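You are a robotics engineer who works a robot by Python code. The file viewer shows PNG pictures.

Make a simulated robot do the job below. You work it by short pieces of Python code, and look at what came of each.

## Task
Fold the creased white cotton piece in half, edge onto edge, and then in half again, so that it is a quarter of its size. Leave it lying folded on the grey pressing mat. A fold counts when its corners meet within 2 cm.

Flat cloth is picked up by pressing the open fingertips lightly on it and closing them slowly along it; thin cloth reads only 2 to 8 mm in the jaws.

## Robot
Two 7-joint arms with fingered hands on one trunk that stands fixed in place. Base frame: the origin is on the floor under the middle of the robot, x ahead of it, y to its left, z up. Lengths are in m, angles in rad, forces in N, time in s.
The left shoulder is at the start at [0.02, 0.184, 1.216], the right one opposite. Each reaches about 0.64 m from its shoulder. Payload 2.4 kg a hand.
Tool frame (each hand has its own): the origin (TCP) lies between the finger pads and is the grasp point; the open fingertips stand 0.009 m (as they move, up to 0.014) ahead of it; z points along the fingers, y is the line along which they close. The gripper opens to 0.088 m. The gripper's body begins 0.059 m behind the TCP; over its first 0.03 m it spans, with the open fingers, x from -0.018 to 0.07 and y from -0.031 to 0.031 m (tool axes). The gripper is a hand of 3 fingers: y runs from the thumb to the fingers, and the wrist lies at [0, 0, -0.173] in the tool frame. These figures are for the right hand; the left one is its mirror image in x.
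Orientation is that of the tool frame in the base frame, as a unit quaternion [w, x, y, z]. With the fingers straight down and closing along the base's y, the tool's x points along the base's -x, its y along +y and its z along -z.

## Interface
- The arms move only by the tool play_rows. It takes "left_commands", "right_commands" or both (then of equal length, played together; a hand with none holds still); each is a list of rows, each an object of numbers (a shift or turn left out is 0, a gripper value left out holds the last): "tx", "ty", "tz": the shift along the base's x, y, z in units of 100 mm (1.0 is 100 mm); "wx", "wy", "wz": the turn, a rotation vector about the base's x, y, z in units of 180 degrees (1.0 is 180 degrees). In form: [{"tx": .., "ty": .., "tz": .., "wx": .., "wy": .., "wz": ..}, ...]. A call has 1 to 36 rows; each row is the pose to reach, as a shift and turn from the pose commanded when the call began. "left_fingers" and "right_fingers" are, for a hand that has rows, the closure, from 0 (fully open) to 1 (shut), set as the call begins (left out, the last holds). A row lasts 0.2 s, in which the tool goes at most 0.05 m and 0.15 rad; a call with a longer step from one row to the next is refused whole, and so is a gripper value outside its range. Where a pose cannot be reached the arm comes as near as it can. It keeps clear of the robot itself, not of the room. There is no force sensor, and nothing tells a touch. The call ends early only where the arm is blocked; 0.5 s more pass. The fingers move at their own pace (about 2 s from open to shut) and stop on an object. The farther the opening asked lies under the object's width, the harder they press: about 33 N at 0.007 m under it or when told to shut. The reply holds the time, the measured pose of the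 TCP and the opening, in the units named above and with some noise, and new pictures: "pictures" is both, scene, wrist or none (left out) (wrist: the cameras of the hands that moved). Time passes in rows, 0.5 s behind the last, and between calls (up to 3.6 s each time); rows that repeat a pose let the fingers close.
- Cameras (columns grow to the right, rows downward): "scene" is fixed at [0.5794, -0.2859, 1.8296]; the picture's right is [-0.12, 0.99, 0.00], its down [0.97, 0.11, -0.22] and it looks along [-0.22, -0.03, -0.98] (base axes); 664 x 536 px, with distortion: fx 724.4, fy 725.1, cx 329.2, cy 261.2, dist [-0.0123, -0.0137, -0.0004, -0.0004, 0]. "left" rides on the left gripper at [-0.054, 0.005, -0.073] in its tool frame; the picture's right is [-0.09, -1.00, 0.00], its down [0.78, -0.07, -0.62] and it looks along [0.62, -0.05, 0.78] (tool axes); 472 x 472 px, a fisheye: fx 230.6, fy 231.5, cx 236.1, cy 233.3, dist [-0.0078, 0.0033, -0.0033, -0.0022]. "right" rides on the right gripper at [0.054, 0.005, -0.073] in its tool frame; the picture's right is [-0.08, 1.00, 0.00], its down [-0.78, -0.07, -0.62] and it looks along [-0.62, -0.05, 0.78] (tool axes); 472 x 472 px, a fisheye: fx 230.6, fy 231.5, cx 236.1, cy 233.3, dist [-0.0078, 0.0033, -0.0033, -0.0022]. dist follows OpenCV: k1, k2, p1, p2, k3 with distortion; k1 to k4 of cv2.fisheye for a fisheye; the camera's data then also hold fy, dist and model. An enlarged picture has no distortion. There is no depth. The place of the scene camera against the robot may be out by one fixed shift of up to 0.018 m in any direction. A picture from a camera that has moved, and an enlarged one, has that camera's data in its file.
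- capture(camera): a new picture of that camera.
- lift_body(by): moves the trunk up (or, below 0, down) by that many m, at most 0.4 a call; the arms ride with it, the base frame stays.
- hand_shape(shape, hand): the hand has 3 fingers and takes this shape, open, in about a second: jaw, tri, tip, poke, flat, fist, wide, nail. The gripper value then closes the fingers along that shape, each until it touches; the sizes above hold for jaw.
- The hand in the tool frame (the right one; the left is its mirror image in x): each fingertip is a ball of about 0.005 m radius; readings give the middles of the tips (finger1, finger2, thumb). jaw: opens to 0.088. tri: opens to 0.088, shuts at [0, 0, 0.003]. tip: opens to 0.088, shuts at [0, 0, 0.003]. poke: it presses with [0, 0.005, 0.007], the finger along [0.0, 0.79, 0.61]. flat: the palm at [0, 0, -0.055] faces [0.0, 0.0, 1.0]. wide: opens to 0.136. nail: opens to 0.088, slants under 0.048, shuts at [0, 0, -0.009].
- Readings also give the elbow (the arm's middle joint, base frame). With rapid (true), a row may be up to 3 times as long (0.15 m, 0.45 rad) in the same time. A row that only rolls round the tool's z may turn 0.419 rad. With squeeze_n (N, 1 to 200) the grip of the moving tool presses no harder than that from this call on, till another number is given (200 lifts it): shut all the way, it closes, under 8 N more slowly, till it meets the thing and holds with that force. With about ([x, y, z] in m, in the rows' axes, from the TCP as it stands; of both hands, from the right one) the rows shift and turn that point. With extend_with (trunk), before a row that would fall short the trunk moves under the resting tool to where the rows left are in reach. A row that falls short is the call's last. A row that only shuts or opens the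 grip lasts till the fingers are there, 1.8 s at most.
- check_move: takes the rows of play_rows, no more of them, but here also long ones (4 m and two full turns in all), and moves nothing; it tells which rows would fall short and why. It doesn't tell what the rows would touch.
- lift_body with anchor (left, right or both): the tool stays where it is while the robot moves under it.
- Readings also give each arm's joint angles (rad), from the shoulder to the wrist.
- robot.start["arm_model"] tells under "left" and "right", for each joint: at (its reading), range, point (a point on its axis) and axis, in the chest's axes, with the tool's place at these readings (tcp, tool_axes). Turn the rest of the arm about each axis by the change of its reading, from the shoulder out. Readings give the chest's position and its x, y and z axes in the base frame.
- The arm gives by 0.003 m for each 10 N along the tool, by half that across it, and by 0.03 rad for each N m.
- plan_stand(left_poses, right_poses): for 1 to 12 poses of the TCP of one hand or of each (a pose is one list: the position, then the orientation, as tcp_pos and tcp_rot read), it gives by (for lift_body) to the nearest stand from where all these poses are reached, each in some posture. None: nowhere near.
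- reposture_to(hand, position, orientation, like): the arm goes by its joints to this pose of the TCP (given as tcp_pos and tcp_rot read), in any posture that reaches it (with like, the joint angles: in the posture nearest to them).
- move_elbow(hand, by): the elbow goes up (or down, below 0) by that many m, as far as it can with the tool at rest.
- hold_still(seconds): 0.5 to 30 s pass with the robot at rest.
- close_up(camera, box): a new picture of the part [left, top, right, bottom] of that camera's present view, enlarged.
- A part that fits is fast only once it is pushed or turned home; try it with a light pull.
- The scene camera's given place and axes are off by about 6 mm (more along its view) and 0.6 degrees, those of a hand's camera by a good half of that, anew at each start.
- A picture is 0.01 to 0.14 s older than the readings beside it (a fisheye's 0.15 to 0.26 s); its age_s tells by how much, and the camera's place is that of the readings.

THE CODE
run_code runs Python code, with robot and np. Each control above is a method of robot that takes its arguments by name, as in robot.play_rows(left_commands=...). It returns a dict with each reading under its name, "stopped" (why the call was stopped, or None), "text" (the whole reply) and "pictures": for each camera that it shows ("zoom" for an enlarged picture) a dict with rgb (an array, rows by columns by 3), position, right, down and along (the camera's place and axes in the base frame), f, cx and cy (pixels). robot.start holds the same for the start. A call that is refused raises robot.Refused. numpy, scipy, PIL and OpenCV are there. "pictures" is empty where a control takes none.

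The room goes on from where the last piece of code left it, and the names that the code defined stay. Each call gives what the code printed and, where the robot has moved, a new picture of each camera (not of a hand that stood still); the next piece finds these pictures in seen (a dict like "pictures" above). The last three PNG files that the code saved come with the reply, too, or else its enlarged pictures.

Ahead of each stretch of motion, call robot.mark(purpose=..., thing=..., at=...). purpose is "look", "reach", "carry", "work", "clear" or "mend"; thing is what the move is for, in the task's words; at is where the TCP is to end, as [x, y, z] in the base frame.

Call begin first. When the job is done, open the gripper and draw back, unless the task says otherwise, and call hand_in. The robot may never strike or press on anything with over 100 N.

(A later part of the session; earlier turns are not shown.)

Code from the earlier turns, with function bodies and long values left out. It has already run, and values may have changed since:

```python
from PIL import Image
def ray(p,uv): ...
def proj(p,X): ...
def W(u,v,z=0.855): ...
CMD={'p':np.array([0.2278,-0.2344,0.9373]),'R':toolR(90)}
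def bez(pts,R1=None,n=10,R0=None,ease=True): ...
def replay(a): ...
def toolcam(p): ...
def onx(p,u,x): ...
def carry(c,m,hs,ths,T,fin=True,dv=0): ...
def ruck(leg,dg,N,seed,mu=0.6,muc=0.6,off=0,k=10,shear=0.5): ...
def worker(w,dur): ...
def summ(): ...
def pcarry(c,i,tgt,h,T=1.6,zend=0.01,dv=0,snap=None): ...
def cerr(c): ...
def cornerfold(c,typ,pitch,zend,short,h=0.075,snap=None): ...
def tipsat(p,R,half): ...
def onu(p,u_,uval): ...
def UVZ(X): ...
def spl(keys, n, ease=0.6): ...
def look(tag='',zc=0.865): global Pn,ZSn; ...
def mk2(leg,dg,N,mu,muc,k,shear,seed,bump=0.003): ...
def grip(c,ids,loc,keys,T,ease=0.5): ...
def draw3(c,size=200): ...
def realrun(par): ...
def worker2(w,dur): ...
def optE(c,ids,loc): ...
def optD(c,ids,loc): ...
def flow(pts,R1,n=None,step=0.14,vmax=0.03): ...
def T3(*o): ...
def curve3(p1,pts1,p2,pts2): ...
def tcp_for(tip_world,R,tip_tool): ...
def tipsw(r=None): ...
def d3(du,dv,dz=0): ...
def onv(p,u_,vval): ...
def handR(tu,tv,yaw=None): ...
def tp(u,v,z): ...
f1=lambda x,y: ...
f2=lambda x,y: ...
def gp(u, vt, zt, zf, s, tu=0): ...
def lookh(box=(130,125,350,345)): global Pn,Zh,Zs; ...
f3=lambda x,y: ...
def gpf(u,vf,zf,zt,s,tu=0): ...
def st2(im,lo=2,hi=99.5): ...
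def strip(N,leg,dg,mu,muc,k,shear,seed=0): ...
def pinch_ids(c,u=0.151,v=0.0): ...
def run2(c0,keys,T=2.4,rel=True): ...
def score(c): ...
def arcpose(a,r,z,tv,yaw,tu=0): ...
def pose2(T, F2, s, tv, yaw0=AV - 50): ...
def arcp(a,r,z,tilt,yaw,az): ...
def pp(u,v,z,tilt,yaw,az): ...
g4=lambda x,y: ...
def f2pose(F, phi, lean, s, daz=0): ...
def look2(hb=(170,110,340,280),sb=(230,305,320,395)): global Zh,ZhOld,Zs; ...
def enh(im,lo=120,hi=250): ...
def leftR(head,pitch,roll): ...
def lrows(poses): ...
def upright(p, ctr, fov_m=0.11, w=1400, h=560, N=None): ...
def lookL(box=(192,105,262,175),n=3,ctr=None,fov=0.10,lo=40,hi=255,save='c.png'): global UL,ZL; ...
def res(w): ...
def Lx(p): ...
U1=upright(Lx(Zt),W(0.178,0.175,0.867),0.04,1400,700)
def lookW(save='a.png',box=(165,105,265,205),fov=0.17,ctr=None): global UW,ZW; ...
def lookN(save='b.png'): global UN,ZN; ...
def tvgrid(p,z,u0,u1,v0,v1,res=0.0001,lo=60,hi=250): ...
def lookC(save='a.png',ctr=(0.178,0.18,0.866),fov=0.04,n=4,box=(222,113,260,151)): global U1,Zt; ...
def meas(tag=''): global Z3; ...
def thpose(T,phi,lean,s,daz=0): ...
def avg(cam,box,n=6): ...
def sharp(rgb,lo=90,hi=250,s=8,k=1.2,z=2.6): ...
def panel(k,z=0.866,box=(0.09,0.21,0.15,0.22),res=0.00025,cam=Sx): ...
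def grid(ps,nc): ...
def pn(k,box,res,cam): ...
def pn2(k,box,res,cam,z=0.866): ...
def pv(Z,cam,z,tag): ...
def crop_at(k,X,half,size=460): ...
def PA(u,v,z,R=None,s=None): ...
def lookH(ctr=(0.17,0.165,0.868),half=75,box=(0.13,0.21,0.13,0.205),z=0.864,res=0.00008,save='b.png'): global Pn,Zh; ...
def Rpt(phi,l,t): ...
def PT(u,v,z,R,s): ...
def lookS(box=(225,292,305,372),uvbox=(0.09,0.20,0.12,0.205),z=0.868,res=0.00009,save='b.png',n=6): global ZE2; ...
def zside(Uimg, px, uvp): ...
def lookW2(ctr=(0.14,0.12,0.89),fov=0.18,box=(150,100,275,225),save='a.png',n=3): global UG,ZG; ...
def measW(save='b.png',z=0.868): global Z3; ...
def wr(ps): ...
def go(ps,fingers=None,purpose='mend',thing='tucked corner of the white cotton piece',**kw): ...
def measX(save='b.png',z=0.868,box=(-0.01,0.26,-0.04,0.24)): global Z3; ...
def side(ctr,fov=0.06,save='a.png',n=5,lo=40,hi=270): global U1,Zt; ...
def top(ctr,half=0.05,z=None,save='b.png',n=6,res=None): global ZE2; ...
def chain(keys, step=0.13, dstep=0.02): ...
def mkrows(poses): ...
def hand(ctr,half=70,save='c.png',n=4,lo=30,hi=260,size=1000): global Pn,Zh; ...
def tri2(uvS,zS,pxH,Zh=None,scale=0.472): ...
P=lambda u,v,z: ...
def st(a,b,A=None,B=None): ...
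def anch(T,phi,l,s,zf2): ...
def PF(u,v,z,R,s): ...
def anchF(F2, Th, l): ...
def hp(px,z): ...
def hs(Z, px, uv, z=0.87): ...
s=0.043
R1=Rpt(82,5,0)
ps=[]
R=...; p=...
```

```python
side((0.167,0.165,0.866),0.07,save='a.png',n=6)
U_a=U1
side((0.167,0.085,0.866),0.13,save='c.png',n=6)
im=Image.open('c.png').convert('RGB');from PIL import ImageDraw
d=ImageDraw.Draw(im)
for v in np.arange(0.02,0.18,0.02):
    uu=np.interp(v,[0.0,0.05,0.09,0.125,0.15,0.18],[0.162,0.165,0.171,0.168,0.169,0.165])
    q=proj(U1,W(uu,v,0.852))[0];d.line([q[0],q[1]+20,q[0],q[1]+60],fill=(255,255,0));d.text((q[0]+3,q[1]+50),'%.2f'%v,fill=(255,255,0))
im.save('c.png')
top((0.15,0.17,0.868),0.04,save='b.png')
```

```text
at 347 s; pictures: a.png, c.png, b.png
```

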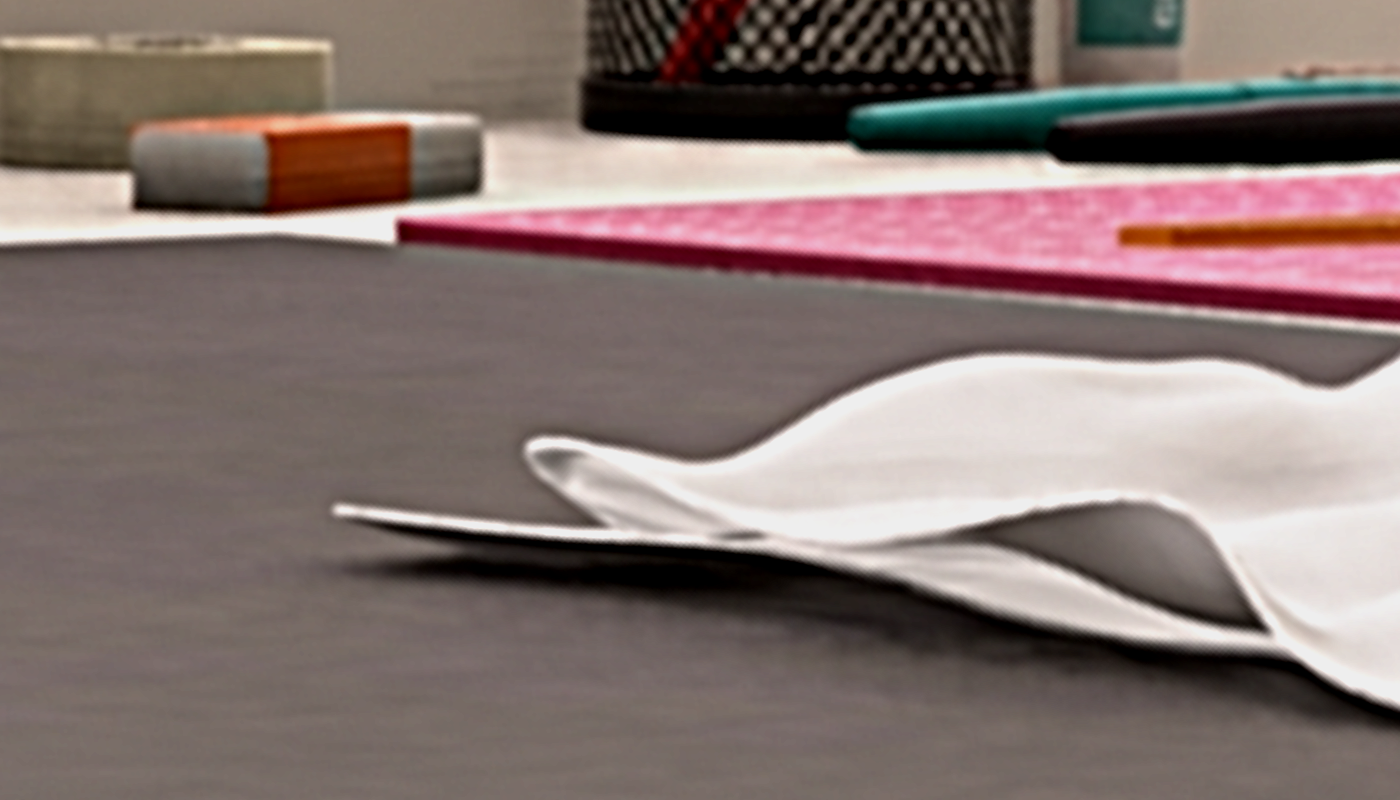

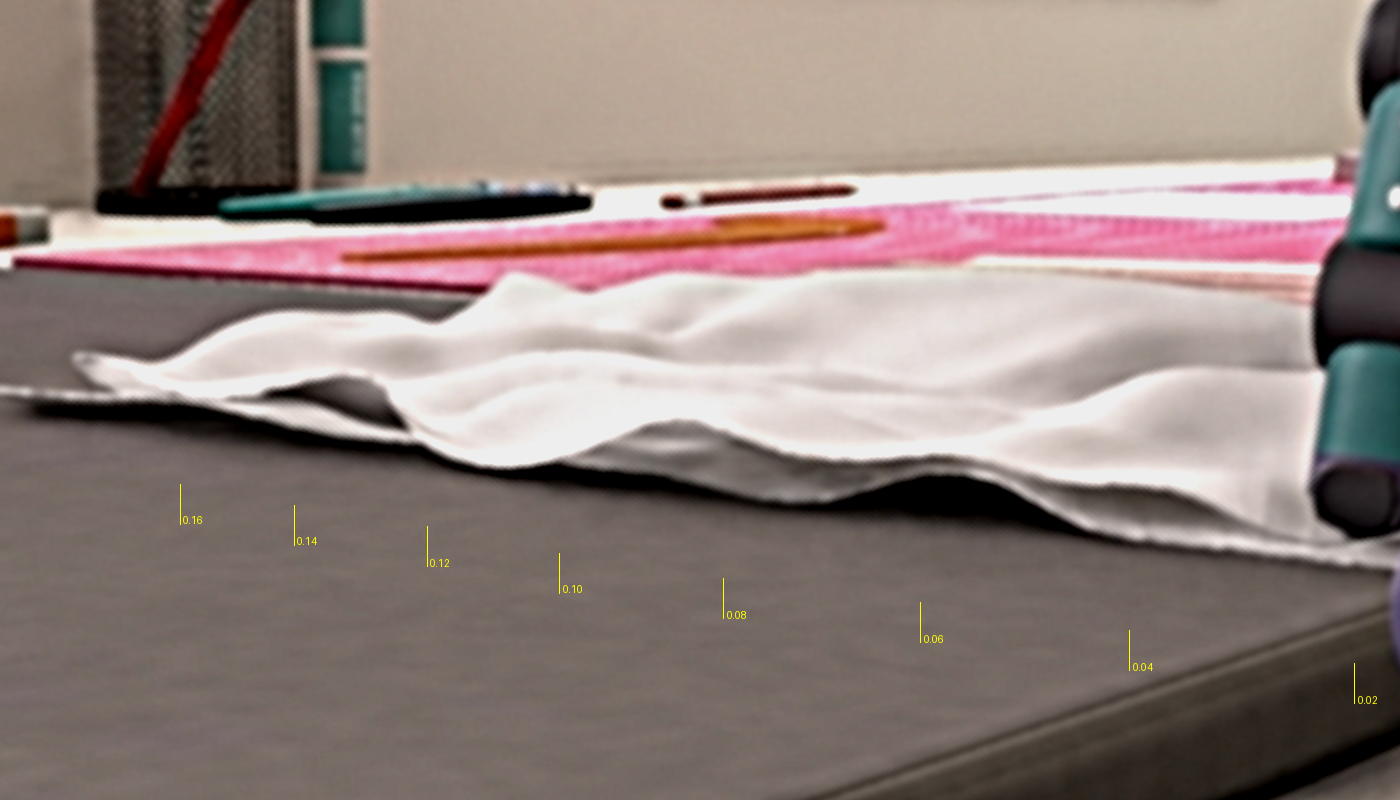

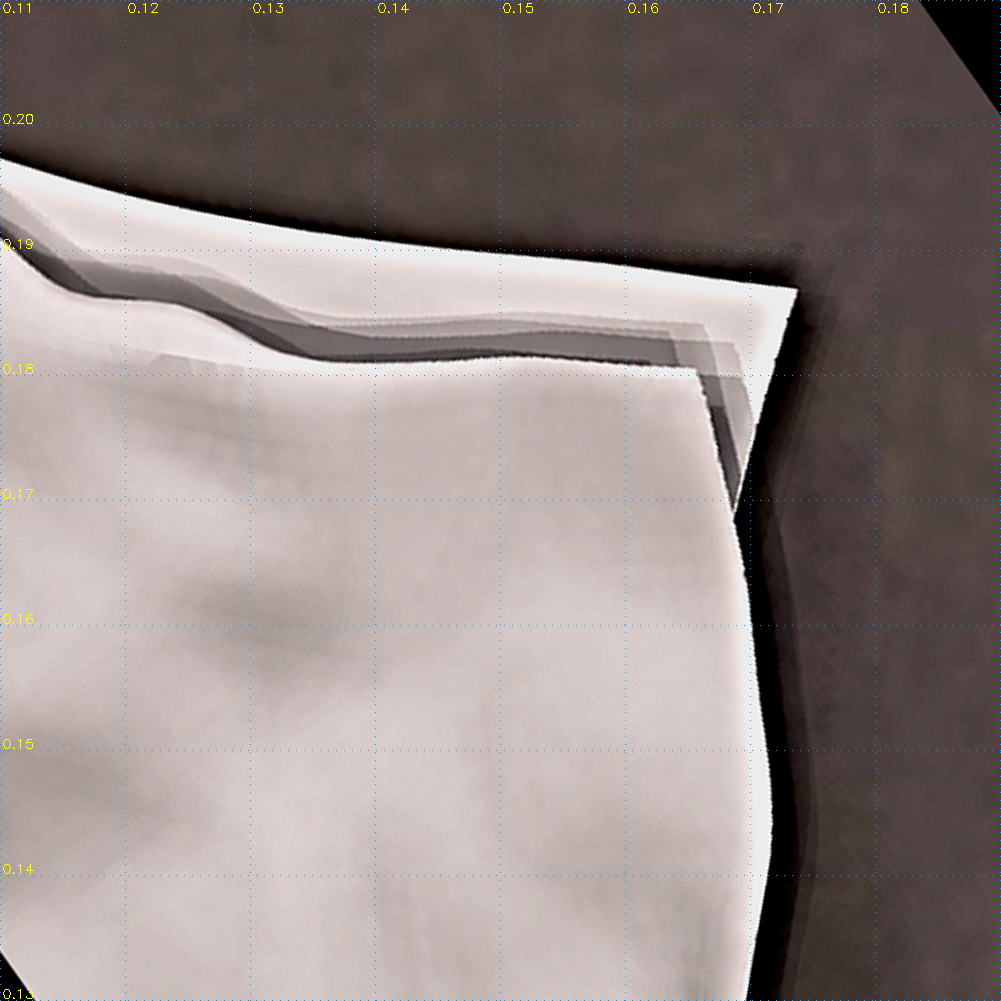

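```python
s=0.097
pP,RP,t=anch((0.157,0.089,0.8695),85,3,s,0.8668)
print(UVZ(tipsat(pP,RP,s/2)).round(4))
p0=CMD['p']
ps=bez([p0,p0+[0,0,0.04],pP+[0,0,0.045],pP+[0,0,0.002]],RP,n=7)+[(pP,RP)]
r=go(ps,purpose='work',thing='first fold of the white cotton piece, pressing its crease')
measX()
p2,R2,x=anchF((0.156,0.171,0.8685),(0.155,0.086,0.8672),20);print(x,wr([(p2,R2)]),UVZ(tipsat(p2,R2,x[2]/2)).round(4))
p2,R2,x=anchF((0.161,0.180,0.8685),(0.155,0.086,0.8672),20);print(x,wr([(p2,R2)]))
```

```text
[[0.0611 0.1054 0.8676]
 [0.0597 0.0895 0.8668]
 [0.157  0.089  0.8695]]
wrist max 0.409 every row is in reach
t 348.9 stop None pos [0.4096, -0.3401, 0.8723] rot [0.002, 0.931, -0.364, 0.031] open 0.0856
 tips [[0.008, 0.0484, 0.0042], [-0.0076, 0.049, 0.003], [0.0002, -0.0487, 0.0025]] q [1.447, 0.955, 1.744, 1.208, -1.702, -1.562, 2.562] elbow [0.1796, -0.3653, 1.0361] chest [0.0003, -0.0009, 1.053]
 err mm [1.4 1.3 0.9] deg [-0.46 -0.11  0.11]
 tips uvz [[0.0631, 0.1056, 0.8677], [0.0611, 0.0901, 0.8679], [0.1591, 0.0891, 0.8707]]
[-5.74764805  2.73119472  0.08463858] 0.44552956767866453 [[0.1709 0.1692 0.874 ]
 [0.156  0.171  0.8685]
 [0.155  0.086  0.8672]]
[-8.22994901  2.46304591  0.09385995] 0.45365030120274213
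at 349 s; pictures: scene, right, b.png
```

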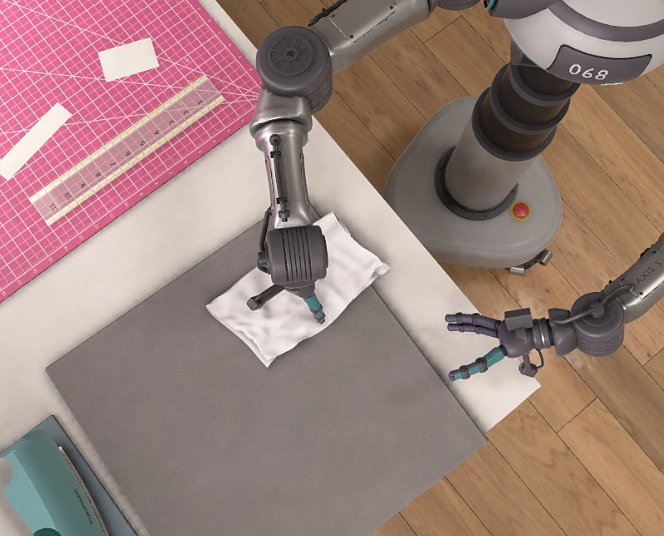

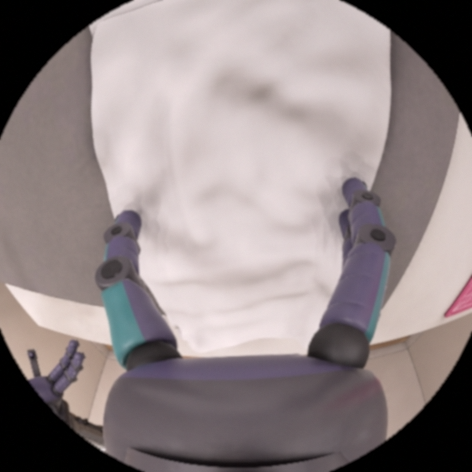

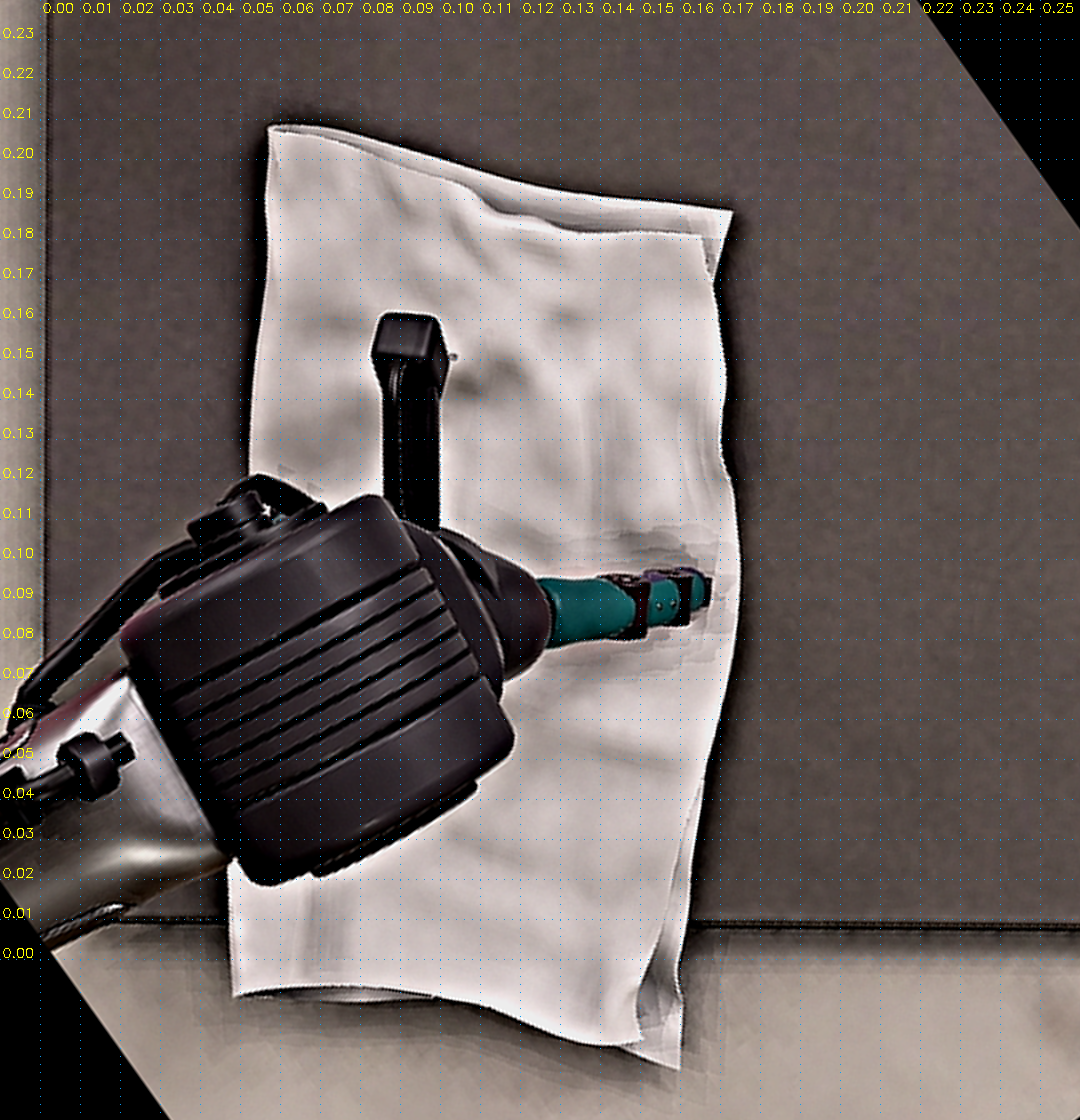

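```python
TH=(0.156,0.086,0.8668)
p2,R2,x=anchF((0.155,0.171,0.878),TH,20);print(x)
p0=CMD['p']
pU=p2+[0,0,0.016]
ps=[(p0+[0,0,0.012],CMD['R'])]+bez([p0+[0,0,0.012],p0+[0,0,0.035],pU+[0,0,0.02],pU],R2,n=12,ease=False)
ps+=[(p2+[0,0,0.006],R2),(p2,R2),(p2,R2)]
r=go(ps,fingers=1-(x[2]-0.011)/0.088,purpose='reach',thing='corner of the top layer of the white cotton piece')
hand((0.16,0.175,0.866),70,save='c.png',n=4)
side((0.167,0.15,0.866),0.10,save='a.png',n=6)
top((0.15,0.17,0.868),0.04,save='b.png')
```

```text
[-4.39957425  9.37080331  0.0853665 ]
wrist max 0.426 every row is in reach
t 352.2 stop None pos [0.4682, -0.3327, 0.8785] rot [0.003, 0.896, 0.4, 0.192] open 0.0741
 tips [[0.0079, 0.0413, 0.0037], [-0.0089, 0.0424, 0.0043], [0.0001, -0.0423, 0.0022]] q [1.381, 0.902, 1.859, 1.031, -1.627, -1.258, 0.824] elbow [0.1869, -0.3537, 1.029] chest [0.0, -0.0008, 1.0533]
 err mm [0.1 1.  2. ] deg [ 0.33 -0.01 -0.09]
 tips uvz [[0.1706, 0.1671, 0.8843], [0.1553, 0.1703, 0.8782], [0.1567, 0.0856, 0.8698]]
at 352 s; pictures: scene, right, c.png, a.png, b.png
```

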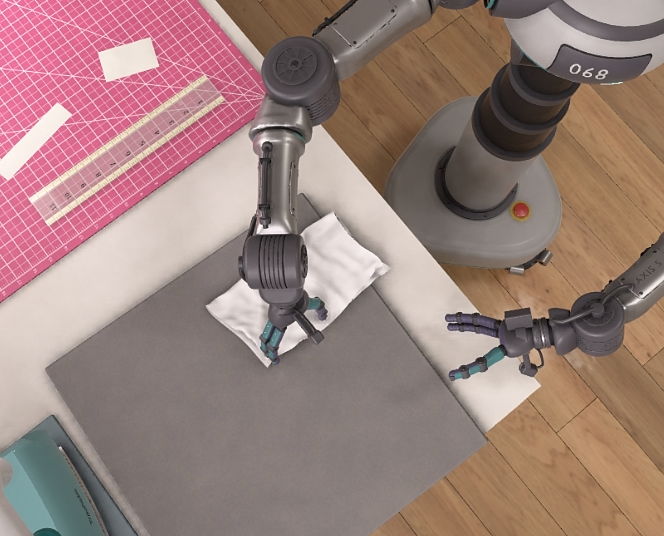

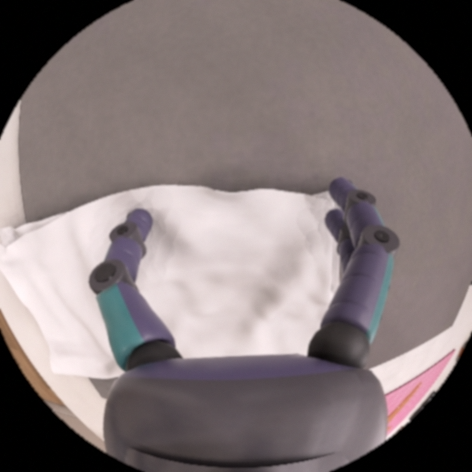

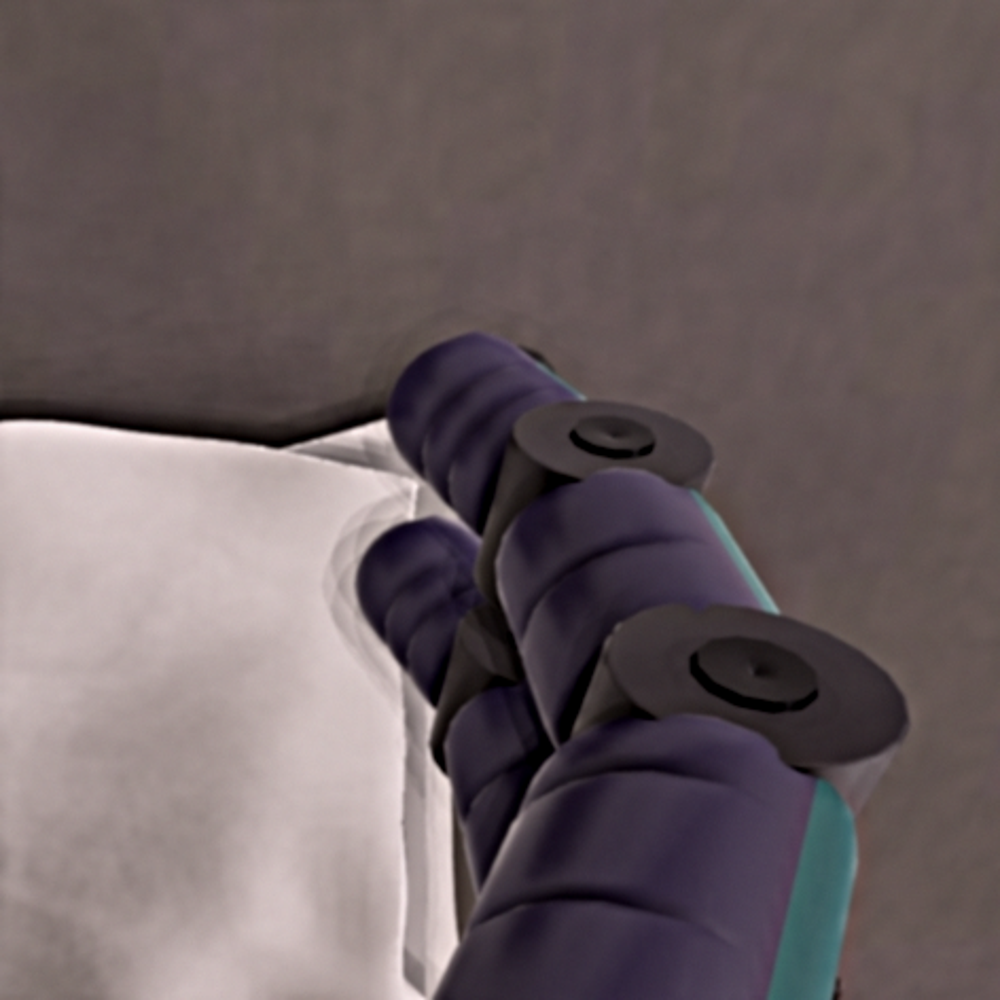

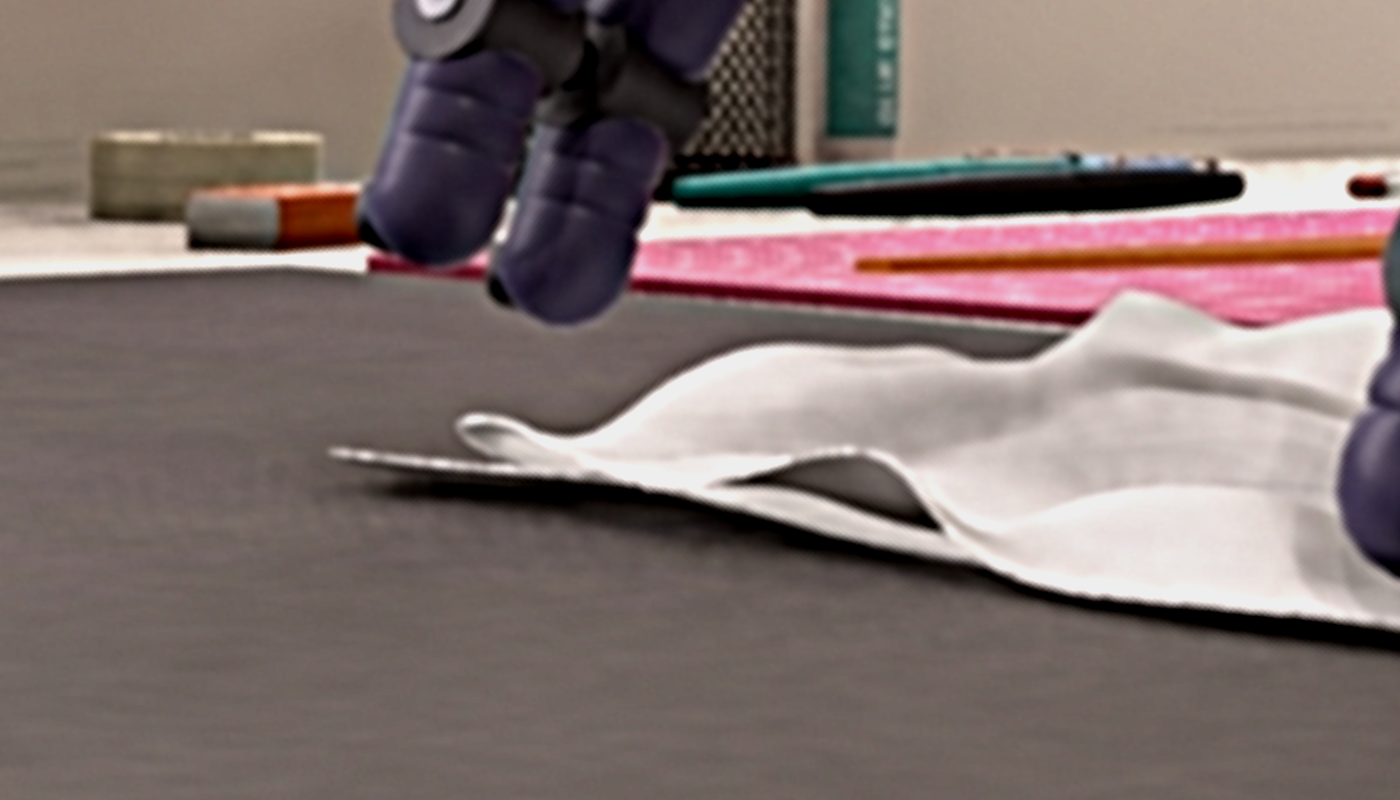

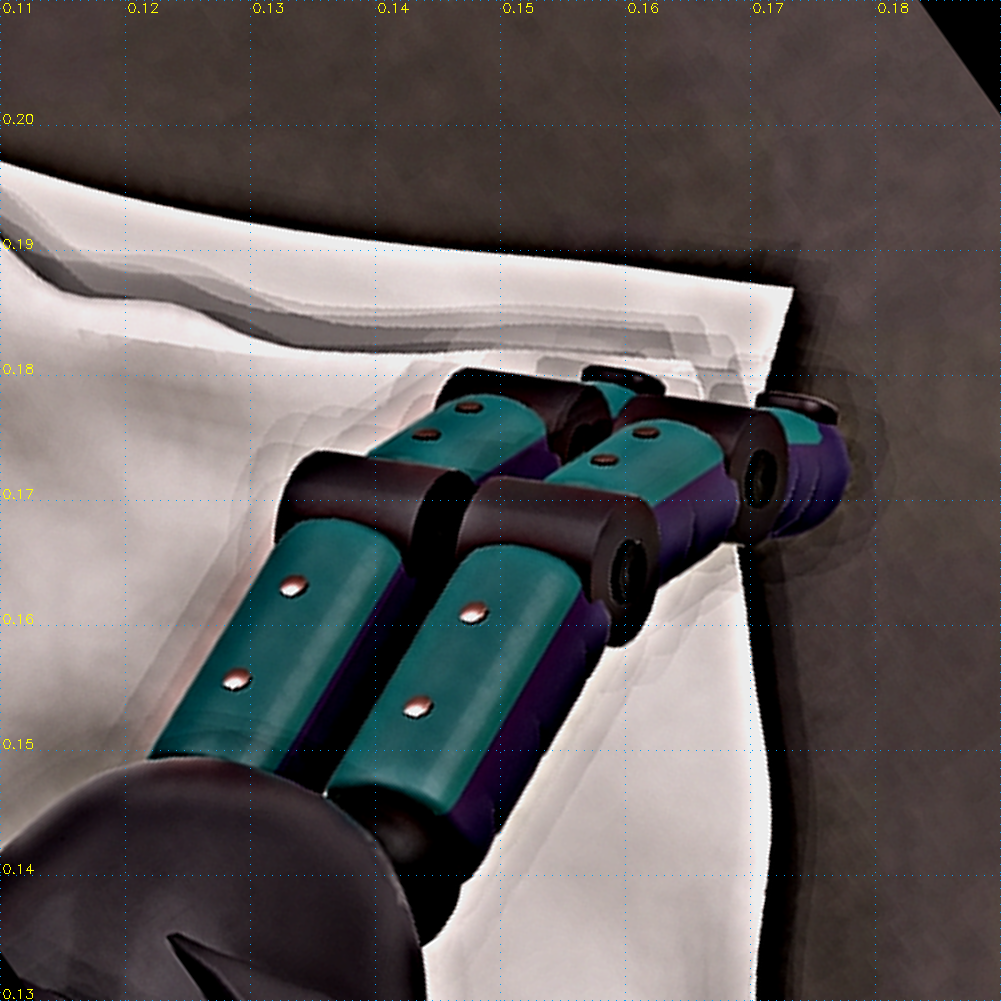

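```python
p,R,x=anchF((0.155,0.169,0.8725),(0.156,0.086,0.8668),20);ps=[(p,R)]
p,R,x=anchF((0.155,0.169,0.868),(0.156,0.086,0.8668),20);ps+=[(p,R),(p,R)]
r=go(ps,purpose='work',thing='top layer of the white cotton piece, corner onto corner')
side((0.167,0.15,0.866),0.10,save='b.png',n=6)
ps=[]
for k in (0.5,1,1):
    p,R,x=anchF((0.155+0.006*k,0.169+0.011*k,0.868),(0.156+0.001*k,0.086+0.002*k,0.8668),20);ps.append((p,R))
r=go(ps,fingers=1-(x[2]-0.011)/0.088,purpose='work',thing='top layer of the white cotton piece, corner onto corner')
hand((0.16,0.175,0.866),70,save='c.png',n=4)
side((0.167,0.15,0.866),0.10,save='a.png',n=6)
```

```text
wrist max 0.444 every row is in reach
t 353.0 stop None pos [0.4678, -0.3339, 0.8733] rot [-0.048, 0.903, 0.393, 0.168] open 0.0751
 tips [[0.0079, 0.0413, 0.0037], [-0.0089, 0.0424, 0.0043], [-0.0002, -0.0422, 0.0029]] q [1.401, 0.81, 1.868, 0.81, -1.539, -1.351, 0.705] elbow [0.2009, -0.3401, 1.0269] chest [0.0002, -0.0008, 1.0532]
 err mm [ 0.  -0.6  1.7] deg [ 0.06  0.12 -0.13]
 tips uvz [[0.1696, 0.1681, 0.8744], [0.1542, 0.1707, 0.8682], [0.1554, 0.0856, 0.8686]]
wrist max 0.454 every row is in reach
t 354.1 stop None pos [0.4738, -0.3338, 0.8723] rot [-0.054, 0.893, 0.416, 0.165] open 0.0816
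 tips [[0.0074, 0.0463, 0.0041], [-0.0084, 0.0449, 0.0039], [-0.0007, -0.0502, 0.0019]] q [1.429, 0.724, 1.864, 0.623, -1.522, -1.375, 0.555] elbow [0.2166, -0.326, 1.0339] chest [0.0002, -0.0009, 1.0532]
 err mm [-0.8  1.9  0.7] deg [-0.03  0.18  0.16]
 tips uvz [[0.1765, 0.1764, 0.8728], [0.1616, 0.1771, 0.8676], [0.1559, 0.0819, 0.8682]]
at 354 s; pictures: scene, right, b.png, c.png, a.png
```

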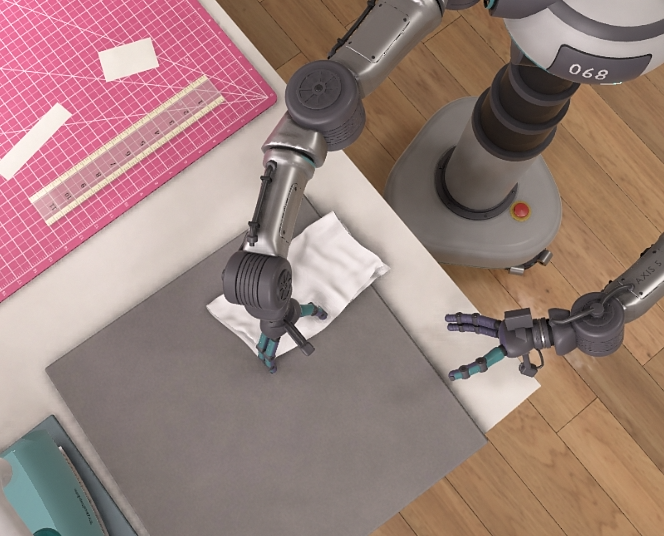

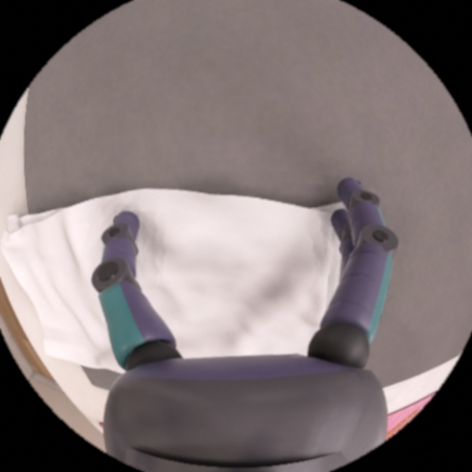

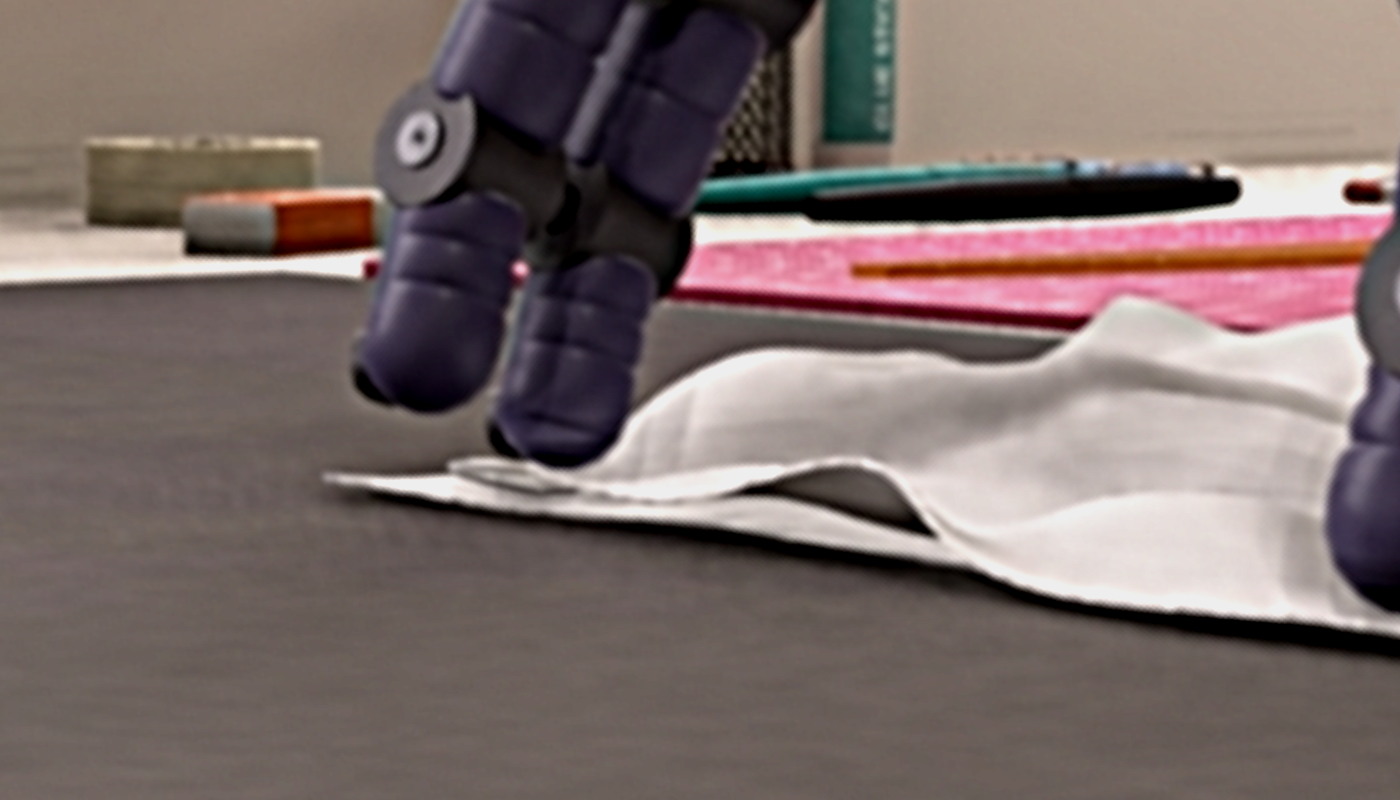

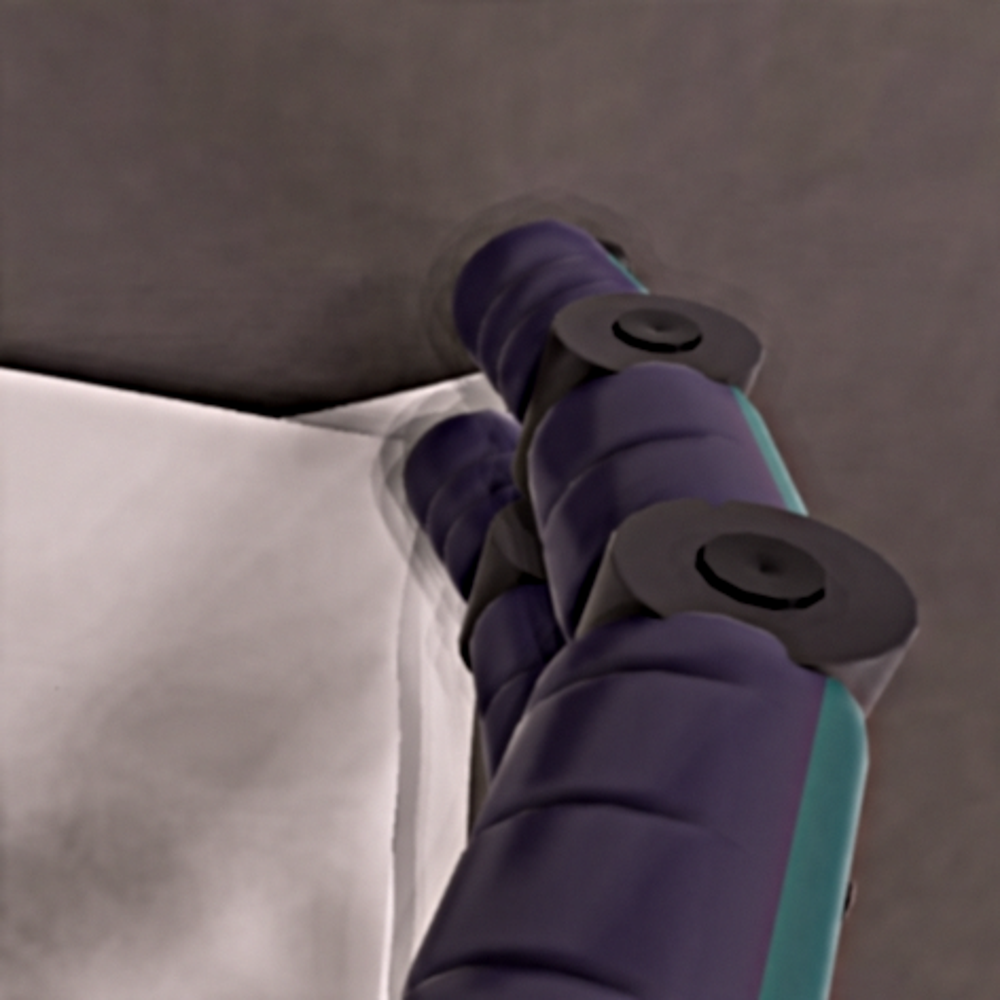

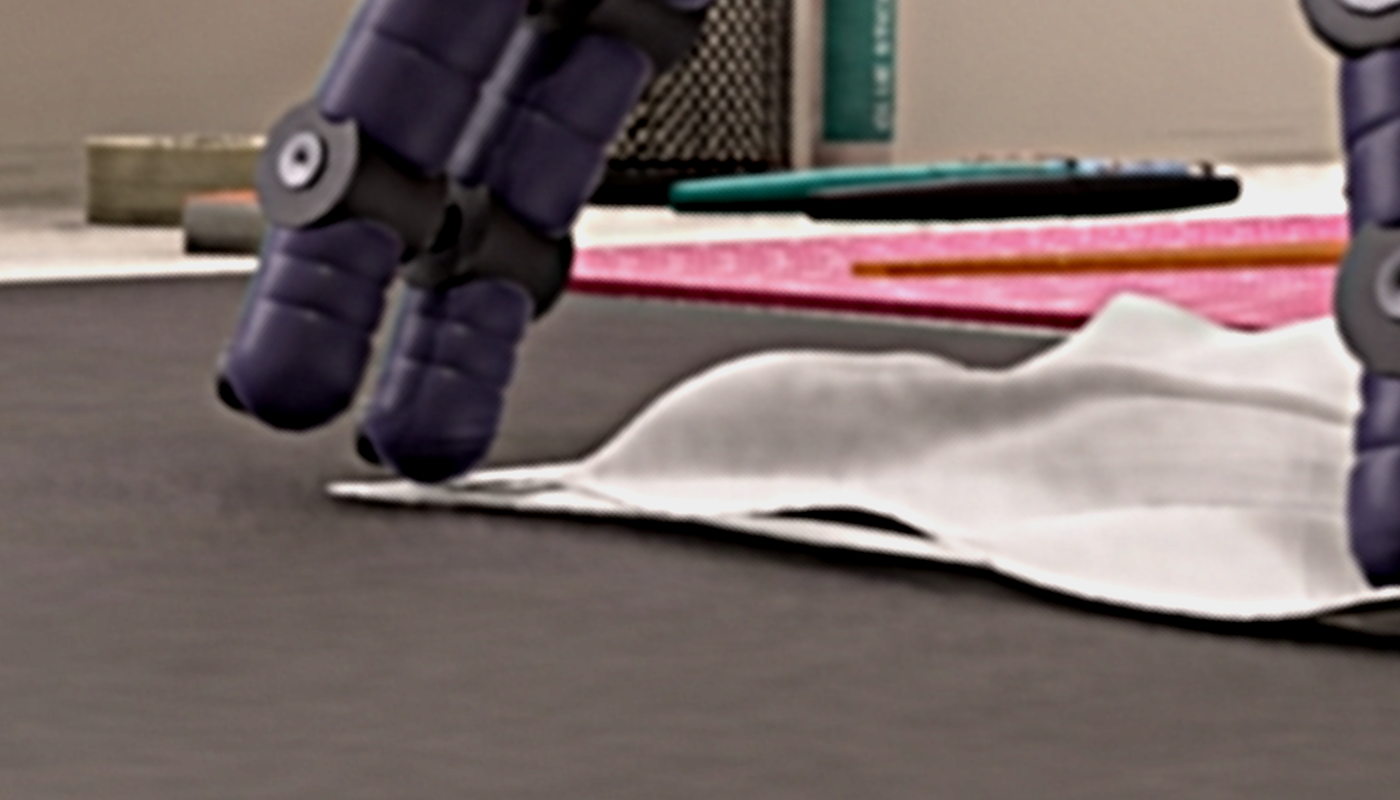

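```python
print(UVZ(U1['position']))
def sray(px,U=None):
    U=U or U1;d=ray(U,list(px))[0];o=U['position'];return UVZ(o)[0],UVZ(o+d)[0]-UVZ(o)[0]
for name,px in [('C',(323,478)),('nose',(447,466)),('tip',(572,490))]:
    o,d=sray(px)
    print(name,[ (o+d*(u-o[0])/d[0]).round(4).tolist() for u in (0.171,0.163,0.159,0.155)])
measX()
side((0.163,0.172,0.858),0.035,save='a.png',n=8)
```

```text
[[ 0.35991305 -0.07845902  0.9019    ]]
C [[0.171, 0.1911, 0.8564], [0.163, 0.2025, 0.8544], [0.159, 0.2083, 0.8535], [0.155, 0.214, 0.8525]]
nose [[0.171, 0.1749, 0.859], [0.163, 0.1856, 0.8572], [0.159, 0.191, 0.8563], [0.155, 0.1963, 0.8554]]
tip [[0.171, 0.1597, 0.8588], [0.163, 0.1698, 0.857], [0.159, 0.1748, 0.8561], [0.155, 0.1799, 0.8552]]
at 354 s; pictures: b.png, a.png
```

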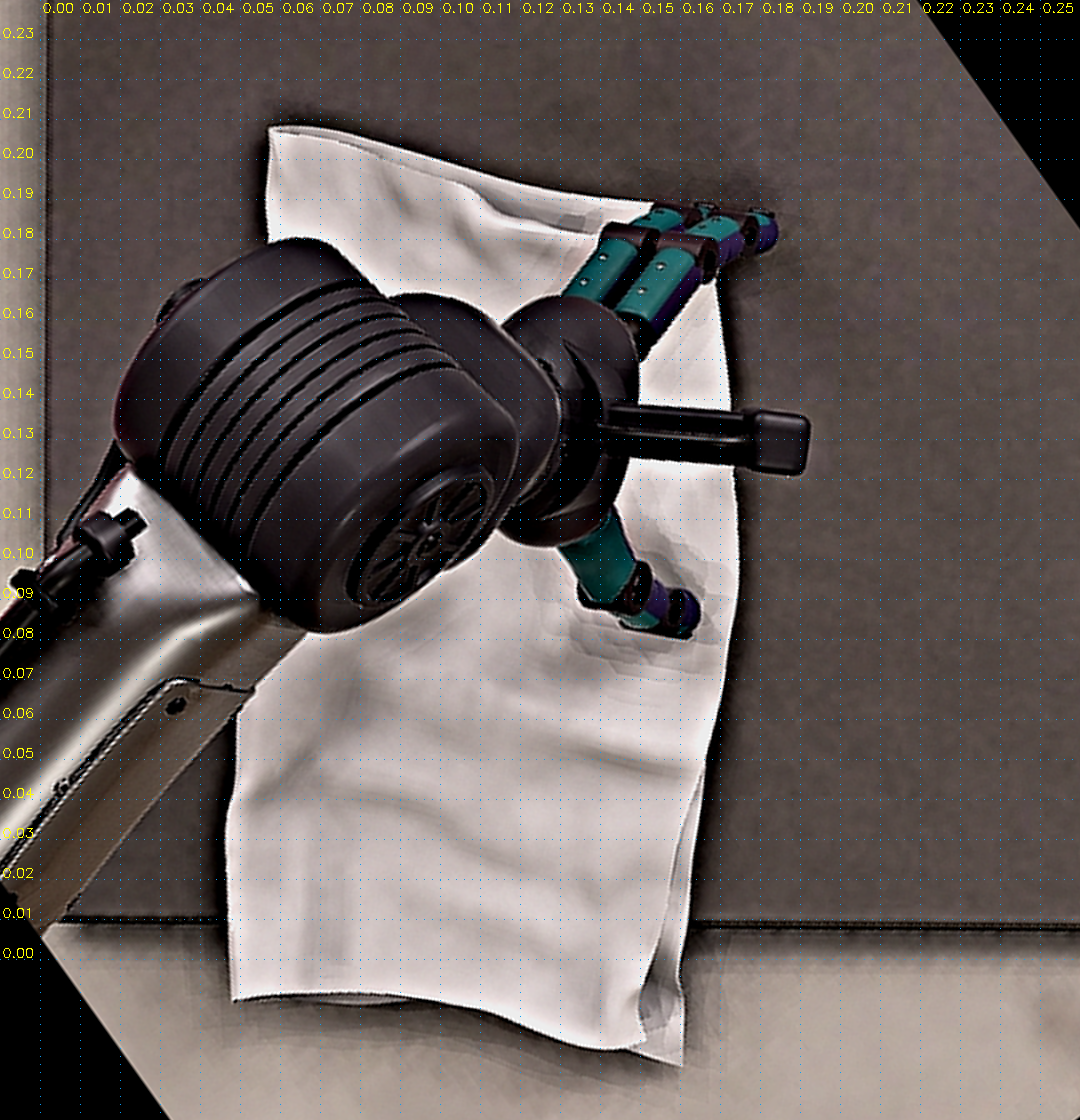

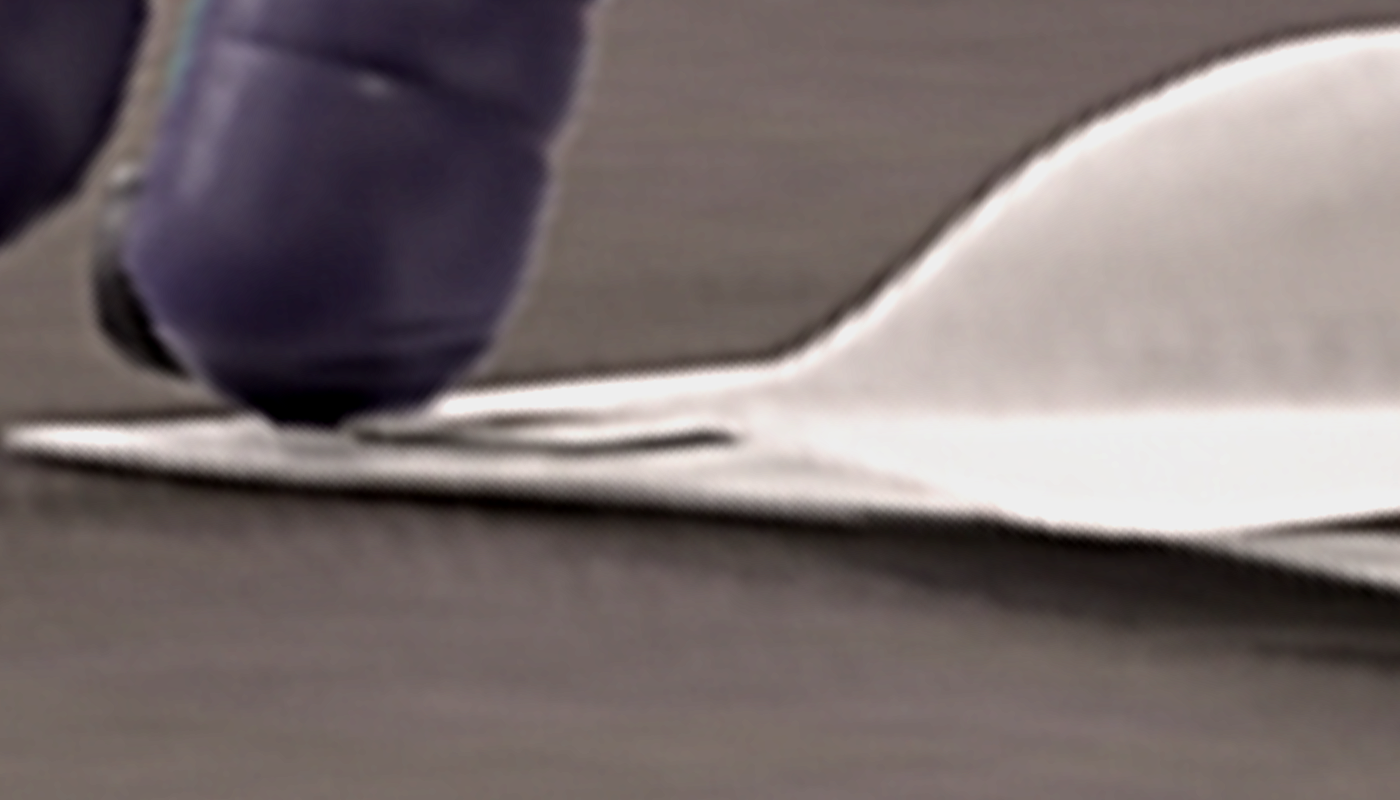

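```python
ps=[]
for F2_,TH_ in [((0.160,0.176,0.874),(0.156,0.085,0.8678)),((0.155,0.166,0.877),(0.156,0.084,0.8678)),((0.151,0.160,0.874),(0.156,0.083,0.8674)),((0.151,0.160,0.8674),(0.156,0.083,0.8672)),((0.151,0.160,0.8674),(0.156,0.083,0.8672))]:
    p,R,x=anchF(F2_,TH_,20);ps.append((p,R))
print(x)
# lift finger2 first, close on the way
r=go(ps[:1],purpose='work',thing='top layer of the white cotton piece, corner onto corner')
d=W(0.004,0.012,0)-W(0,0,0)
ps=ps[1:]+[(p+d*0.5,R),(p+d,R),(p+d,R)]
r=go(ps,fingers=1-(x[2]-0.011)/0.088,purpose='work',thing='top layer of the white cotton piece, corner onto corner')
hand((0.16,0.175,0.866),70,save='c.png',n=4)
side((0.167,0.15,0.866),0.10,save='a.png',n=6)
measX()
```

```text
[-1.87563317  2.19105494  0.0767466 ]
wrist max 0.441 every row is in reach
t 354.6 stop None pos [0.4715, -0.3329, 0.8754] rot [-0.03, 0.889, 0.42, 0.178] open 0.0809
 tips [[0.0074, 0.0463, 0.0041], [-0.0084, 0.0449, 0.0039], [0.0004, -0.0457, 0.0026]] q [1.408, 0.819, 1.852, 0.834, -1.55, -1.319, 0.663] elbow [0.1992, -0.3407, 1.0327] chest [0.0, -0.001, 1.0532]
 err mm [0.1 0.7 0.3] deg [0.14 0.02 0.15]
 tips uvz [[0.1754, 0.1741, 0.8786], [0.1606, 0.1751, 0.8732], [0.1566, 0.0843, 0.8687]]
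wrist max 0.449 every row is in reach
t 356.5 stop None pos [0.474, -0.337, 0.8729] rot [-0.043, 0.911, 0.374, 0.168] open 0.0201
 tips [[0.008, 0.0126, 0.002], [-0.0083, 0.0155, 0.002], [-0.0005, -0.0132, 0.0017]] q [1.426, 0.78, 1.829, 0.744, -1.525, -1.332, 0.714] elbow [0.2039, -0.3342, 1.035] chest [0.0002, -0.0009, 1.0532]
 err mm [ 0.6 -0.5  1.4] deg [-0.52 -0.22  0.08]
 tips uvz [[0.1689, 0.1463, 0.8743], [0.1537, 0.15, 0.8689], [0.16, 0.1209, 0.8705]]
at 357 s; pictures: scene, right, c.png, a.png, b.png
```

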